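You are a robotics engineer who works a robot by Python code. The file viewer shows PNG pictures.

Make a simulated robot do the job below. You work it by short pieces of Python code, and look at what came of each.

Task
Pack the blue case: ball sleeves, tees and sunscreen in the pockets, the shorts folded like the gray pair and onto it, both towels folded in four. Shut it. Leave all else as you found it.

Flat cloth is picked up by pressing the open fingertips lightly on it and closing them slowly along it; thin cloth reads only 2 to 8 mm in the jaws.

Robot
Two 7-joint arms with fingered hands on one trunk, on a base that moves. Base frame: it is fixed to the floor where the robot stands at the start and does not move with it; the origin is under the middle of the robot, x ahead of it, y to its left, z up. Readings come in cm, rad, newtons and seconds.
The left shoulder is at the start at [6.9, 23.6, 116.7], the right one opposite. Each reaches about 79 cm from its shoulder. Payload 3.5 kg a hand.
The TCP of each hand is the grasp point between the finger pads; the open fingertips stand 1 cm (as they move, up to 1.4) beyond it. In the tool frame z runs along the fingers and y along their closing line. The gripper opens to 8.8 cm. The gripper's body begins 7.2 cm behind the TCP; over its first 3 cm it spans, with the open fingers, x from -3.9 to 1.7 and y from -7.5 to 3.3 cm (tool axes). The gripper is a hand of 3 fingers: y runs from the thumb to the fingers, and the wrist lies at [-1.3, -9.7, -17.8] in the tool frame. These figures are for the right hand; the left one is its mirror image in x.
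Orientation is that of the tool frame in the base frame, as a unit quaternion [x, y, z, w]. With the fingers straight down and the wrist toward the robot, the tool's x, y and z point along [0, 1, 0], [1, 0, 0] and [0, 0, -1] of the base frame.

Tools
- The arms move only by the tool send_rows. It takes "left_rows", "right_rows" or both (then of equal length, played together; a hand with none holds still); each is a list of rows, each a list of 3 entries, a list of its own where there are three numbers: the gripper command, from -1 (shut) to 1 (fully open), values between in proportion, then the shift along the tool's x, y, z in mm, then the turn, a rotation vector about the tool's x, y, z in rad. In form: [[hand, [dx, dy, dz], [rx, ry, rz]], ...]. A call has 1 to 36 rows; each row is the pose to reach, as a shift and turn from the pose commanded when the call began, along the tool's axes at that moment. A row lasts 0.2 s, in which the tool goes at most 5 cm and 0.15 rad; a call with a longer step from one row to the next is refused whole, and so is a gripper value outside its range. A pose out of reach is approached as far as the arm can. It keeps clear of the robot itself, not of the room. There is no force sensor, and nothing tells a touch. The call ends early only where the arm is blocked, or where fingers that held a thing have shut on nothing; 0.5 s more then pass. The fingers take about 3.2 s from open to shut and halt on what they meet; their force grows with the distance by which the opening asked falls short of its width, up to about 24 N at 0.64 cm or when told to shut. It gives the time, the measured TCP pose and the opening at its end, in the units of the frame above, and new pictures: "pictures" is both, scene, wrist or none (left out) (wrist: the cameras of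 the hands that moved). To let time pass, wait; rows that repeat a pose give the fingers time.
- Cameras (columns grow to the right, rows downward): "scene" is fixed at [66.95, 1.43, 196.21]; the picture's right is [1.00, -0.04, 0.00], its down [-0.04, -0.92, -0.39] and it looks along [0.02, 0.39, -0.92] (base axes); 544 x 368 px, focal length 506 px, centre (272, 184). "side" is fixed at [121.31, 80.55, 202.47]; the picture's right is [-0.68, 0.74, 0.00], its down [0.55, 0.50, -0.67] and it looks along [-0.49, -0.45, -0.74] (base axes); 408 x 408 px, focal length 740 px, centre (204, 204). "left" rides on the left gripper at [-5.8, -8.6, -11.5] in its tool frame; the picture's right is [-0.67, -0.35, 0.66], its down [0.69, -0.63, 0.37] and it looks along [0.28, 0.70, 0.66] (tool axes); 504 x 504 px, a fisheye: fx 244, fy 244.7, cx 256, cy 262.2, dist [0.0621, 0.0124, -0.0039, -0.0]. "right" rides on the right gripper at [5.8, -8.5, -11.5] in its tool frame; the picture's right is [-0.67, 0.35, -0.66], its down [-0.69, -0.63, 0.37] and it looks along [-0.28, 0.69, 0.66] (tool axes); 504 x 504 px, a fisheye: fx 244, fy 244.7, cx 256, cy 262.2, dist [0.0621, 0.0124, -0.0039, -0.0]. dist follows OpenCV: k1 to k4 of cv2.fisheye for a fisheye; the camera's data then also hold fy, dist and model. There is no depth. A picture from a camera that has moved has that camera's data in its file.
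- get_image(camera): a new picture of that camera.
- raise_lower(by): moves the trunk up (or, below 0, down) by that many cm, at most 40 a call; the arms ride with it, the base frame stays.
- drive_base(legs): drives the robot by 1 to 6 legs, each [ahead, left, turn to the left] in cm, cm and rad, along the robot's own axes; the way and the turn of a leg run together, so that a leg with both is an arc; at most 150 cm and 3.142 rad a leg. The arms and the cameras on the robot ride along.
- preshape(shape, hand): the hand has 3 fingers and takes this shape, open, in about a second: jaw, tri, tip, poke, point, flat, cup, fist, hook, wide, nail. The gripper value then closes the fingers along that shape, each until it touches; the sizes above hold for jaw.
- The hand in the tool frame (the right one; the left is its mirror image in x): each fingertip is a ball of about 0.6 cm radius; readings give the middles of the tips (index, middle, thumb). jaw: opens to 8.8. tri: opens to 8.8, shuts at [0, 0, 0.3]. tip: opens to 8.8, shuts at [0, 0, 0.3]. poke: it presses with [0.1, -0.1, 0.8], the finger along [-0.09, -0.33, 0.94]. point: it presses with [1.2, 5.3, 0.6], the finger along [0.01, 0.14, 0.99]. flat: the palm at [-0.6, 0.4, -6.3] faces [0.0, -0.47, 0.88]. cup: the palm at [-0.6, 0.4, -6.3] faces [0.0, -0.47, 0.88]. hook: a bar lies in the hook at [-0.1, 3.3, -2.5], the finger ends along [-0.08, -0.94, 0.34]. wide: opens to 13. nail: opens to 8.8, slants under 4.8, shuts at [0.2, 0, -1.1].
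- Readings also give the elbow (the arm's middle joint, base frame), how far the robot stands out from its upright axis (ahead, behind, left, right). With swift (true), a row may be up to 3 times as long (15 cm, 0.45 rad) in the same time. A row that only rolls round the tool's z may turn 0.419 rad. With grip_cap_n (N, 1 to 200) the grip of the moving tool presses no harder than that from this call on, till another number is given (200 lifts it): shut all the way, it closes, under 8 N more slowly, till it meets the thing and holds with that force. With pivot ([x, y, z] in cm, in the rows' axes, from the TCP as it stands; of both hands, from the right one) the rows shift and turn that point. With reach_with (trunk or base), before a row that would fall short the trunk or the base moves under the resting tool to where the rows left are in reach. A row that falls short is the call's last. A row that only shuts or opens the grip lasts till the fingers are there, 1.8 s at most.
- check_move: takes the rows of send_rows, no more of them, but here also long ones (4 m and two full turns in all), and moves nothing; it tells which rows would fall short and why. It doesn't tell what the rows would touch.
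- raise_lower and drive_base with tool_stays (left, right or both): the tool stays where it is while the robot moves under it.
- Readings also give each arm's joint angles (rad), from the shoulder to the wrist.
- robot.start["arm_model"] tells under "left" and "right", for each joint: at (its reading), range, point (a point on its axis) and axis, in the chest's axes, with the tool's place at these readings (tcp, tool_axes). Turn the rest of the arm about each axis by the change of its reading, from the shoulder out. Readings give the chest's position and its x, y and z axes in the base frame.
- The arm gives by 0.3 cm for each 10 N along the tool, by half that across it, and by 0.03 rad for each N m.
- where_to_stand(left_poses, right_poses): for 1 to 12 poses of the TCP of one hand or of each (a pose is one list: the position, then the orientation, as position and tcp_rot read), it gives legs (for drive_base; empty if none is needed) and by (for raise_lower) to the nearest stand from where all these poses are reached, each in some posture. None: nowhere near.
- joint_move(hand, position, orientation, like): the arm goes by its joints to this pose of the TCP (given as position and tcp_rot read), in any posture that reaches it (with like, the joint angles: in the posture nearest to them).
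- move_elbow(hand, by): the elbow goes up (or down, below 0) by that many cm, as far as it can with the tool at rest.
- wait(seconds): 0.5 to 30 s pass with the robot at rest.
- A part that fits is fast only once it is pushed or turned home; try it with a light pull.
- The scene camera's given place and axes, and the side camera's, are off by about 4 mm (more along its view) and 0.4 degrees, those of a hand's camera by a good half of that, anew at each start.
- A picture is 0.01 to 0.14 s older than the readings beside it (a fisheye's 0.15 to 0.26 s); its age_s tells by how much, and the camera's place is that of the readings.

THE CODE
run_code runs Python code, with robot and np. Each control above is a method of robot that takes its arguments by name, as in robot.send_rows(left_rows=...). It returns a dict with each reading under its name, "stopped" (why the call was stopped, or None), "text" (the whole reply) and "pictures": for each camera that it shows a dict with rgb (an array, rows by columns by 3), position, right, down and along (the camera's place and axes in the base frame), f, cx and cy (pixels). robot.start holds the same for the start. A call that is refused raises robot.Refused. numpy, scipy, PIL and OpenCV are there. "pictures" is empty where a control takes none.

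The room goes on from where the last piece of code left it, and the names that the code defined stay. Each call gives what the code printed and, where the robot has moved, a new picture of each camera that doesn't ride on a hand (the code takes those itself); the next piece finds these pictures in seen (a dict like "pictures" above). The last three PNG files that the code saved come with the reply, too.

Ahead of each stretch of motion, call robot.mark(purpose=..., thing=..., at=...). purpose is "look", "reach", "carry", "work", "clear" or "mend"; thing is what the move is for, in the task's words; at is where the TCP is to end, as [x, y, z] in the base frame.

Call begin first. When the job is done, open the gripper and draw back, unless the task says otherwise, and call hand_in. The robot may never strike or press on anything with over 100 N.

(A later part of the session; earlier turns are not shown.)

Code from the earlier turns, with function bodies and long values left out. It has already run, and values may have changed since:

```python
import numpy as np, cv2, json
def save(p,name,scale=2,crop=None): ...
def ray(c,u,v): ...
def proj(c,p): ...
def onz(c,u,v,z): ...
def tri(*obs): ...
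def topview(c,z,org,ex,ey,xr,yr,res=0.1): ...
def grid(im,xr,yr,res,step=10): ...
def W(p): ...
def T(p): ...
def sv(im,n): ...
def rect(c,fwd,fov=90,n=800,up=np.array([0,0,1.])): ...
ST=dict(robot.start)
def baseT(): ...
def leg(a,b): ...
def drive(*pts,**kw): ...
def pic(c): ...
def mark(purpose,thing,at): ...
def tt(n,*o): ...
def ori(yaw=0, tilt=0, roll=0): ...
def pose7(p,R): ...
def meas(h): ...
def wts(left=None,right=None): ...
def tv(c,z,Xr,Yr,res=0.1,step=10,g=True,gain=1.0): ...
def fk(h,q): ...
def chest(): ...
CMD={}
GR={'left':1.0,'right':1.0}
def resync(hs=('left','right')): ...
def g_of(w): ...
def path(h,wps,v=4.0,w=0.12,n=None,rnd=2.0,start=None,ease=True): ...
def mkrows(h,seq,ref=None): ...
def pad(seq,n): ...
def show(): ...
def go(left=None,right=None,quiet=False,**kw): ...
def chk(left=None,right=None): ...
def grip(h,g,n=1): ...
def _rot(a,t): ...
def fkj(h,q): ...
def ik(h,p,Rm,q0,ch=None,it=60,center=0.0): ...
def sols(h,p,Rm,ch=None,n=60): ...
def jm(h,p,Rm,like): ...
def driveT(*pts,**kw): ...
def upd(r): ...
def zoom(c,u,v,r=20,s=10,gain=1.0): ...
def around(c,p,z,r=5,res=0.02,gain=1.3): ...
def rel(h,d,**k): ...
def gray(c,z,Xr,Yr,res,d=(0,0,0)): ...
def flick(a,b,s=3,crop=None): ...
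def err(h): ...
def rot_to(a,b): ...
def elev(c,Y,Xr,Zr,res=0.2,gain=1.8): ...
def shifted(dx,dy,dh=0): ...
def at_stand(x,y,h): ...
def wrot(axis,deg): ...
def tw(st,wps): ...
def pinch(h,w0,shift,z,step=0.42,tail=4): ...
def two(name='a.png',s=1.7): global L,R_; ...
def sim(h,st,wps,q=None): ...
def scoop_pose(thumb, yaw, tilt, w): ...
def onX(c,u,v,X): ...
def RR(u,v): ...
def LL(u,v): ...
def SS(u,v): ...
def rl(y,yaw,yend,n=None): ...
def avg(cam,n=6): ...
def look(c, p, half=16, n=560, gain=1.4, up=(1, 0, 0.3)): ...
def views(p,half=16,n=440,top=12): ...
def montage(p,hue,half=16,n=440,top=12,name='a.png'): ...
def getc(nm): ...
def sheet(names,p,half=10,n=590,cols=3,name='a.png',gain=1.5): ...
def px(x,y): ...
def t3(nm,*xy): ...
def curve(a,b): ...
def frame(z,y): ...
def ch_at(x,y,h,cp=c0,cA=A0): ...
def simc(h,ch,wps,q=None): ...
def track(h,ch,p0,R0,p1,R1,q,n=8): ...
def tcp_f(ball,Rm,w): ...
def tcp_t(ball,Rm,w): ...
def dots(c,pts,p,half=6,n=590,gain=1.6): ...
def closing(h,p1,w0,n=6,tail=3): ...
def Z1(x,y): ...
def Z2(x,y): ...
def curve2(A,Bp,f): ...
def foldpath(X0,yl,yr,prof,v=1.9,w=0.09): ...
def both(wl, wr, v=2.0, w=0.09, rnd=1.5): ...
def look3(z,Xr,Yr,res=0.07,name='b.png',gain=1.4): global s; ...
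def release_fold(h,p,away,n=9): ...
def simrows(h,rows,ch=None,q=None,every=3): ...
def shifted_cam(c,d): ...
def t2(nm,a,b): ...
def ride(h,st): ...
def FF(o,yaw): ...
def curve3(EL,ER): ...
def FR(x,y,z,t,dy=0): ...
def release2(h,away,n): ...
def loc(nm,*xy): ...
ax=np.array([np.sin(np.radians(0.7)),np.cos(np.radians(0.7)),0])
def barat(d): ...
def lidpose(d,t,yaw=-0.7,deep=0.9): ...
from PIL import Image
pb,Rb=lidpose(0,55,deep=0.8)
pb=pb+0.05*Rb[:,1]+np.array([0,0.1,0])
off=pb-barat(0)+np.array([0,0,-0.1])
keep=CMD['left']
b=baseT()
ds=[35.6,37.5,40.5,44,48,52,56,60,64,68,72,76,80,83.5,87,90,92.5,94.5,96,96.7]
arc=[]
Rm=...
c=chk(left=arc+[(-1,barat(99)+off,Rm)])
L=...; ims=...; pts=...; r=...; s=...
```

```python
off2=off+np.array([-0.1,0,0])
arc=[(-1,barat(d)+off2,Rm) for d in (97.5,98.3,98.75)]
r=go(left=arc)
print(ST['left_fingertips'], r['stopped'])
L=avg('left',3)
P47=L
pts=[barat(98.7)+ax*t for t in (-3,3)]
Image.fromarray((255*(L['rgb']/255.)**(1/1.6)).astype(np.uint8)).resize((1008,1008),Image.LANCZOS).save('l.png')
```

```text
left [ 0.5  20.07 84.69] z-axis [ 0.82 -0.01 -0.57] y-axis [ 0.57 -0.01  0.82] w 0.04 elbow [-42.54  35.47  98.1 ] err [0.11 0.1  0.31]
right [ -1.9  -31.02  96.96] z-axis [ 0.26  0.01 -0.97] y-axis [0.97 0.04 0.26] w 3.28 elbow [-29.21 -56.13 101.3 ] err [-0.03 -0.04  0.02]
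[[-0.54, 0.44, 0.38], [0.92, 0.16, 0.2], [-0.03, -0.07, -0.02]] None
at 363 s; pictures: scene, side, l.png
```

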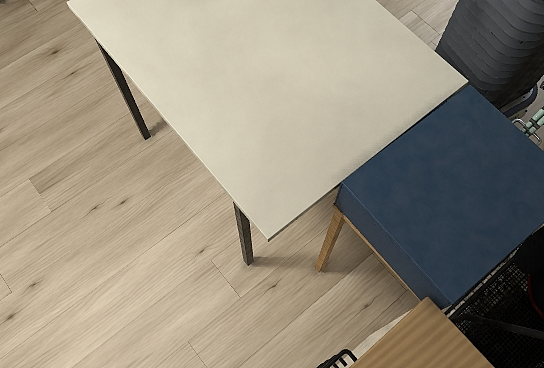

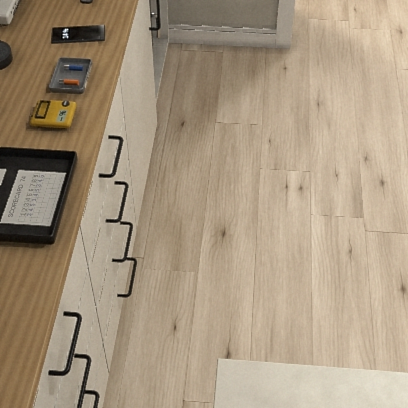

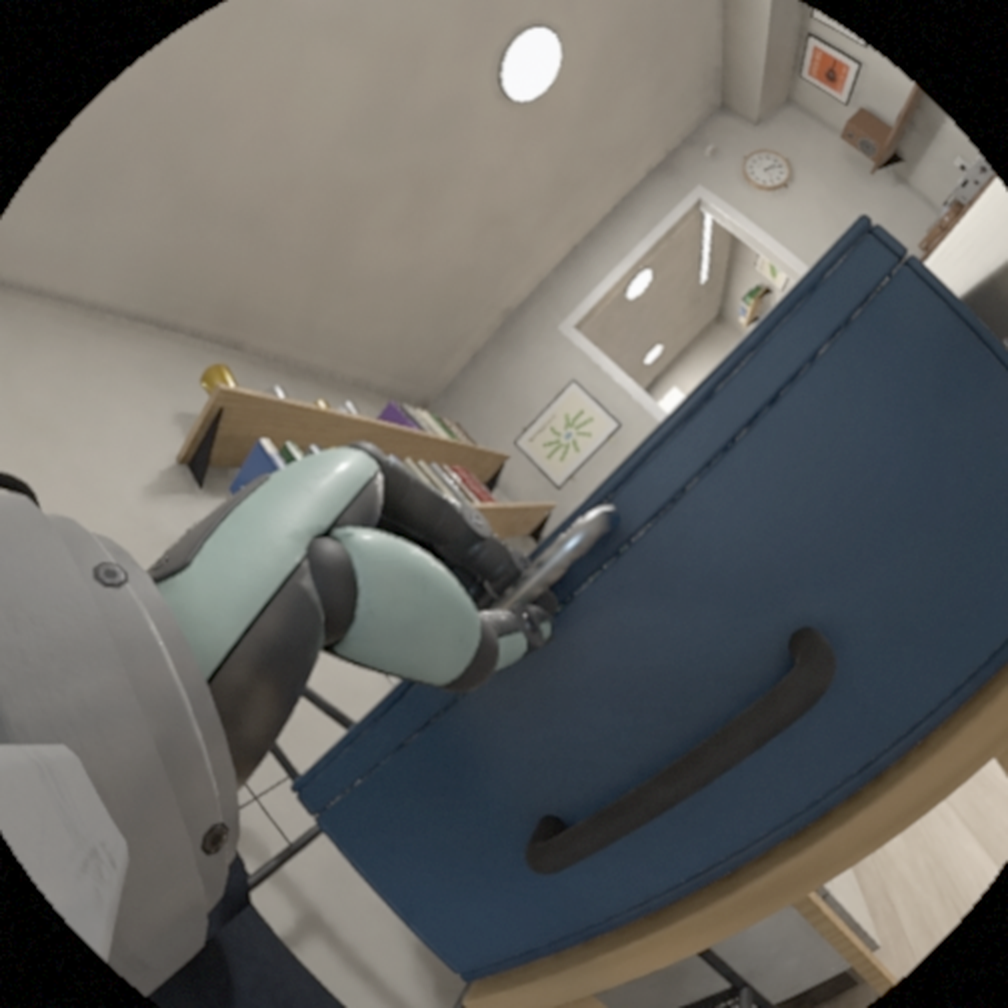

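```python
p0,R0=CMD['left']
g1=g_of(1.9)
p1=p0+np.array([-0.1,0,0.15])
pend=p1-10*R0[:,2]+np.array([0,0,0.5])
back=path('left',[(p1-3*R0[:,2],R0,g1,1.8),(pend,R0,1.0,2.2)],start=(p1,R0,g1),rnd=0.5)
c=chk(left=[(g1,p1,R0)]+back)
if 'every row' in c['text']:
    mark('clear','lid of the blue case',pend)
    r=go(left=grip('left',g1,2),grip_cap_n=200,quiet=True)
    print(ST['left_width'],ST['left_fingertips'],r['stopped'])
    if ST['left_width']>1.2:
        r=go(left=back,right=[(1.0,)+CMD['right']]*len(back))
        print(r['stopped'])
L=avg('left',3); s=avg('scene',3); Rr=avg('right',3)
P48=L
Image.fromarray((255*(L['rgb']/255.)**(1/1.6)).astype(np.uint8)).resize((1008,1008),Image.LANCZOS).save('l.png')
Image.fromarray((255*(Rr['rgb']/255.)**(1/1.3)).astype(np.uint8)).resize((1008,1008),Image.LANCZOS).save('r.png')
Image.fromarray(s['rgb'].astype(np.uint8)).resize((1088,736),Image.LANCZOS).save('s.png')
```

```text
every row is in reach
left fingertips at the last pose, as now bent (base frame): [[140.0, 65.4, 91.0], [141.0, 64.4, 90.8], [140.8, 65.3, 90.7]]
1.94 [[-0.51, 1.47, 0.28], [0.85, 1.61, 0.31], [-0.02, -1.65, 0.18]] None
left [-7.79 20.11 90.81] z-axis [ 0.82 -0.01 -0.57] y-axis [ 0.57 -0.01  0.82] w 7.61 elbow [-48.83  38.1  104.4 ] err [0.12 0.04 0.04]
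right [ -1.91 -31.    96.97] z-axis [ 0.26  0.01 -0.97] y-axis [0.97 0.04 0.26] w 8.25 elbow [-29.21 -56.13 101.4 ] err [-0.04 -0.02  0.03]
None
at 368 s; pictures: scene, side, l.png, r.png, s.png
```

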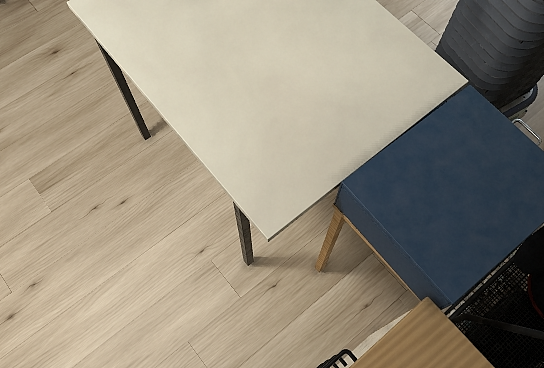

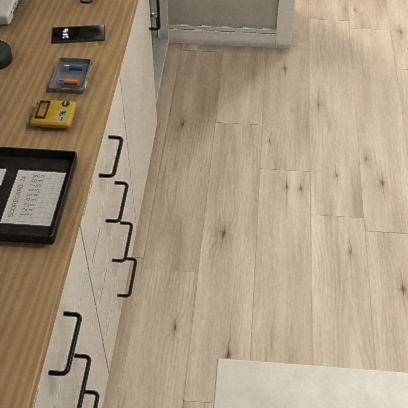

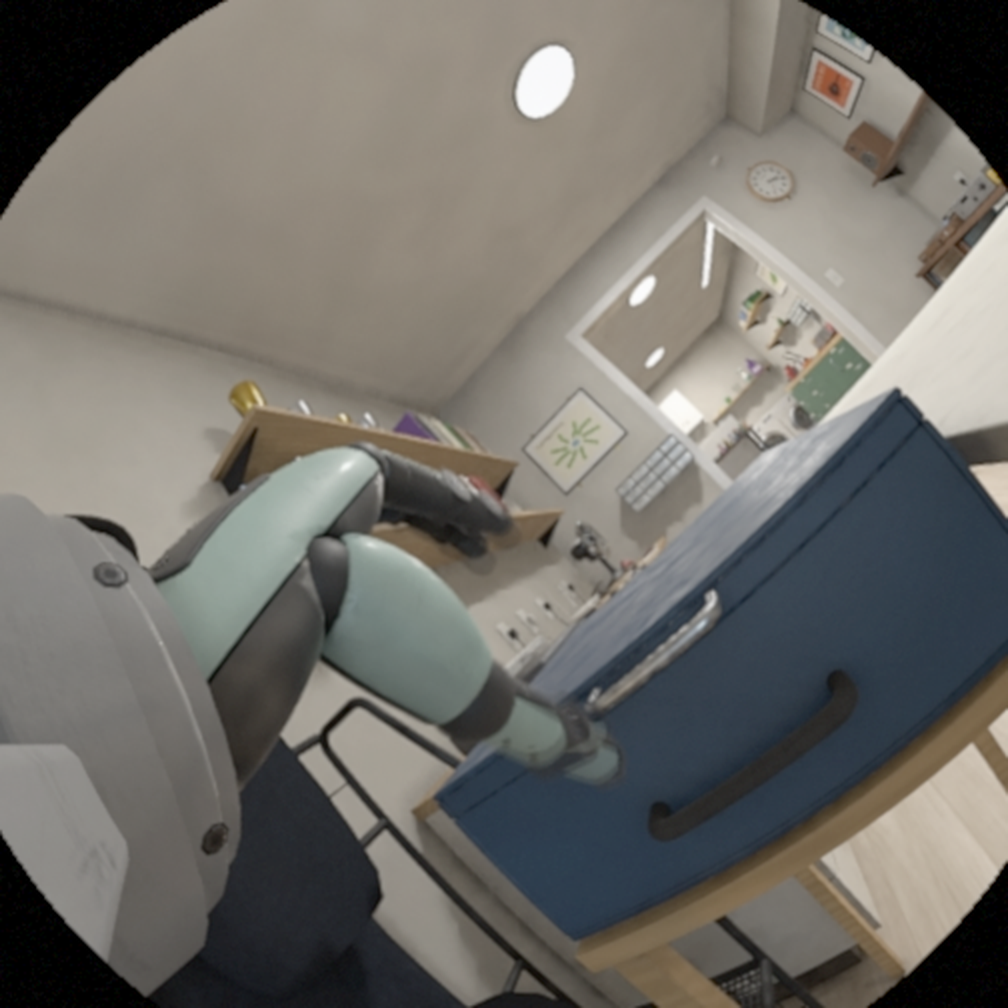

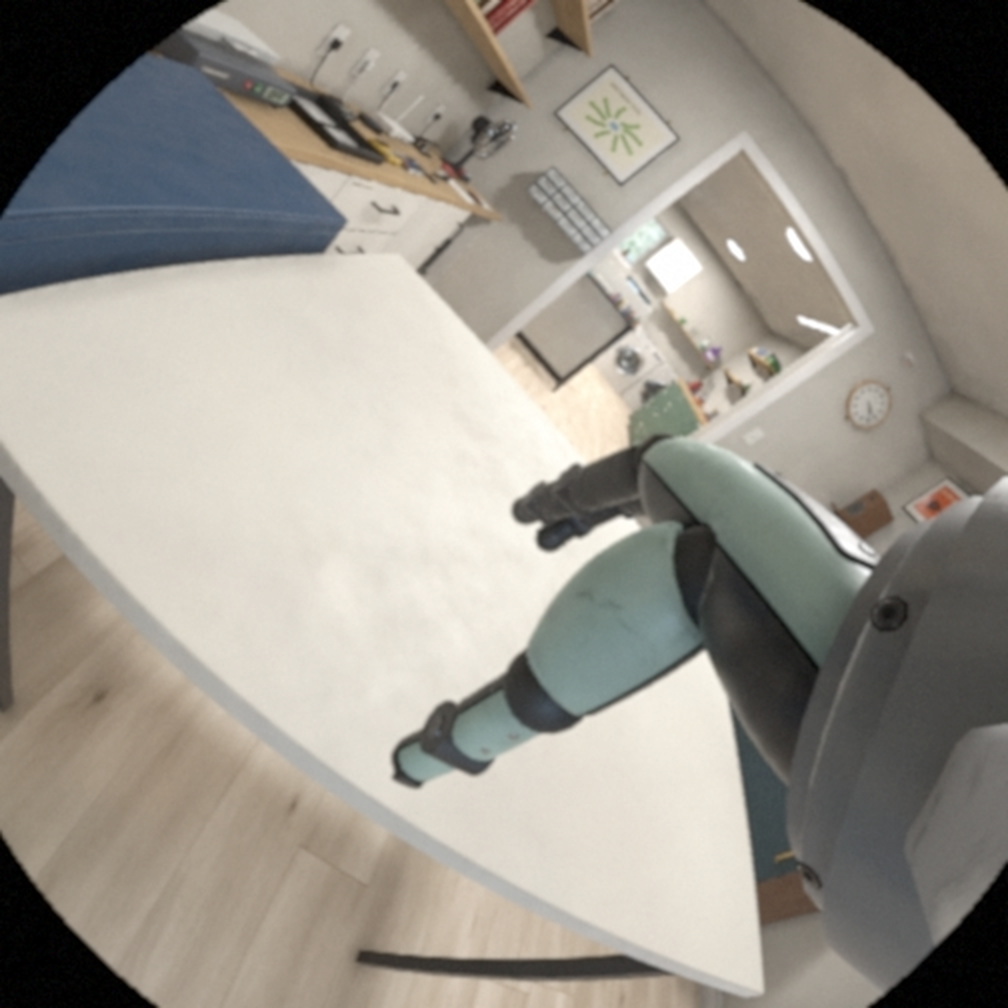

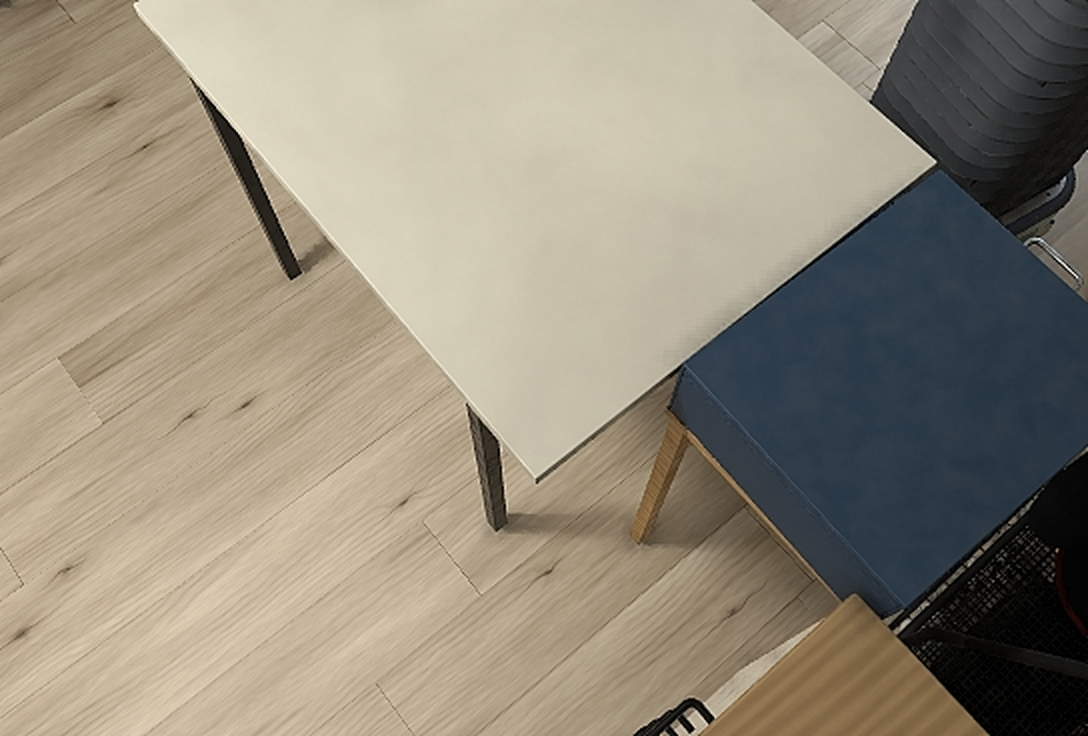

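```python
s0=robot.start['pictures']['scene']['rgb']; d0=robot.start['pictures']['side']['rgb']
sd=avg('side',3)
top=np.hstack([s0,s['rgb']]).astype(np.uint8)
bot=np.hstack([d0,sd['rgb']]).astype(np.uint8)
bot=np.pad(bot,((0,0),(0,top.shape[1]-bot.shape[1]),(0,0)))
im=np.vstack([top,bot]); im=(255*(im/255.)**(1/1.3)).astype(np.uint8)
Image.fromarray(im).resize((int(im.shape[1]*1.5),int(im.shape[0]*1.5)),Image.LANCZOS).save('a.png')
```

```text
at 368 s; pictures: a.png
```

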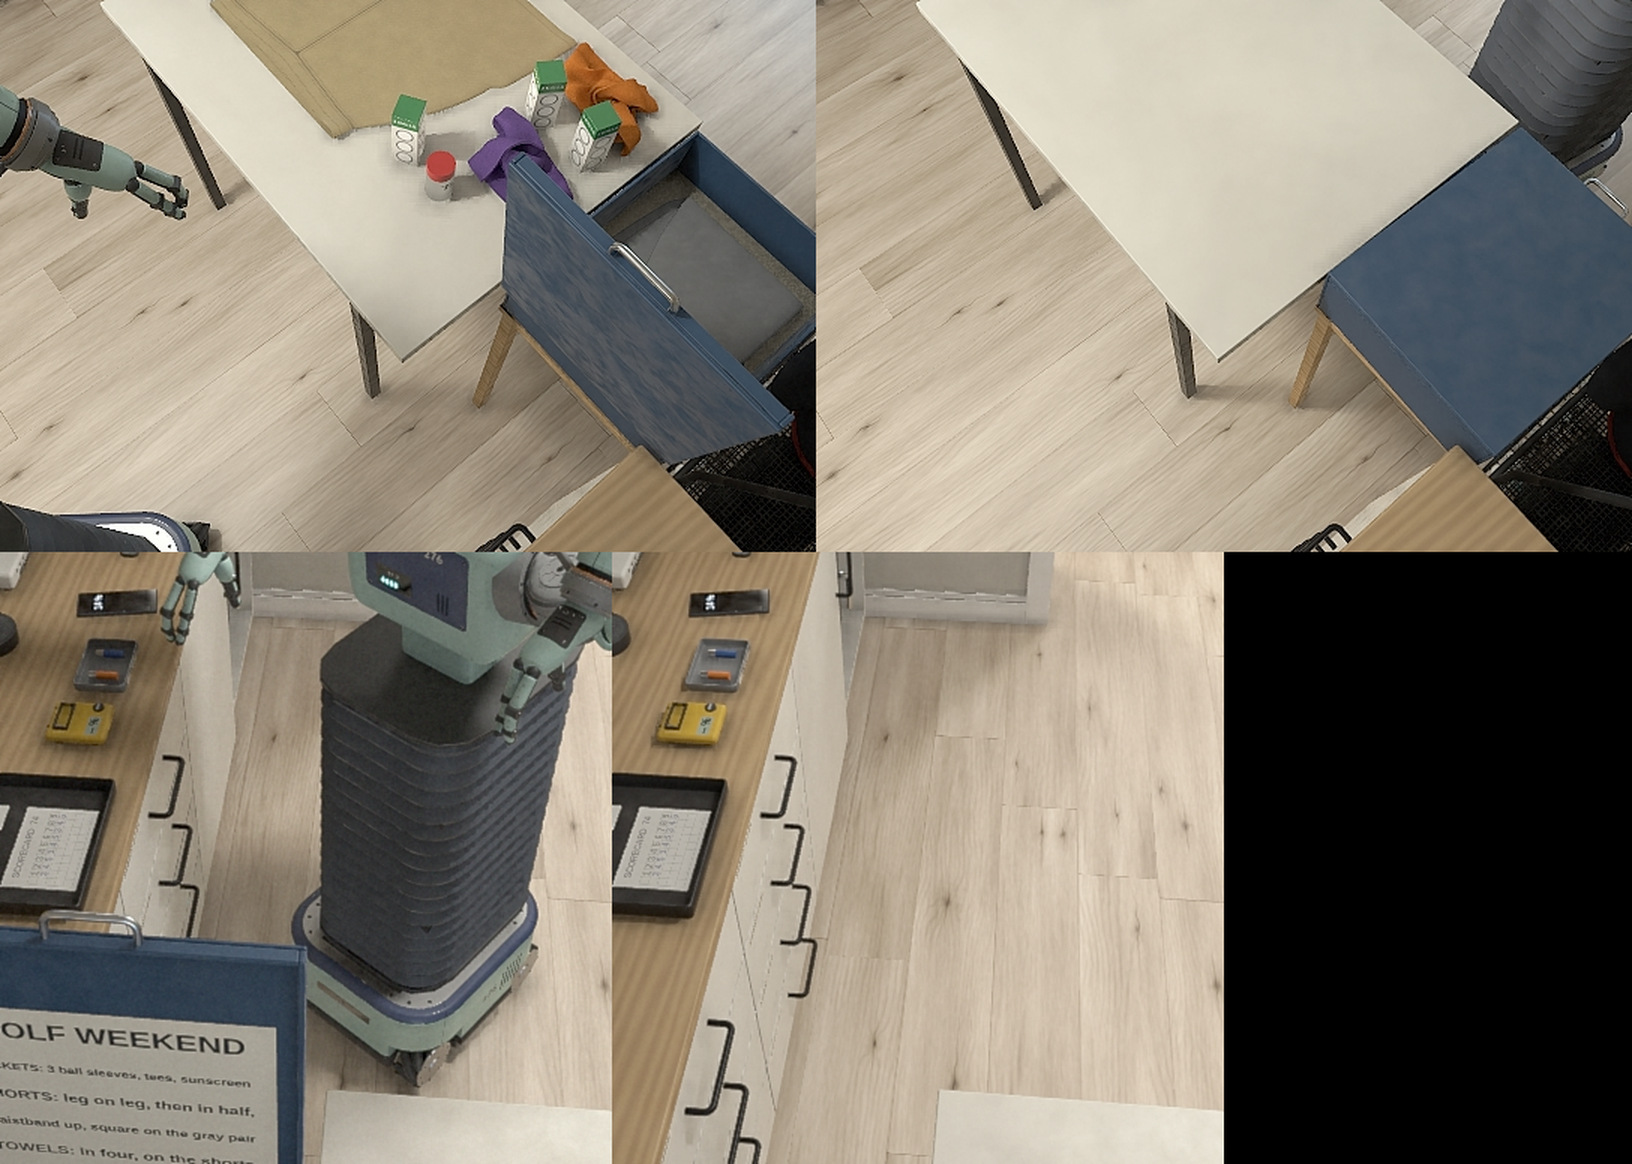

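Request:
hand_in()

```text
Handed in.
```

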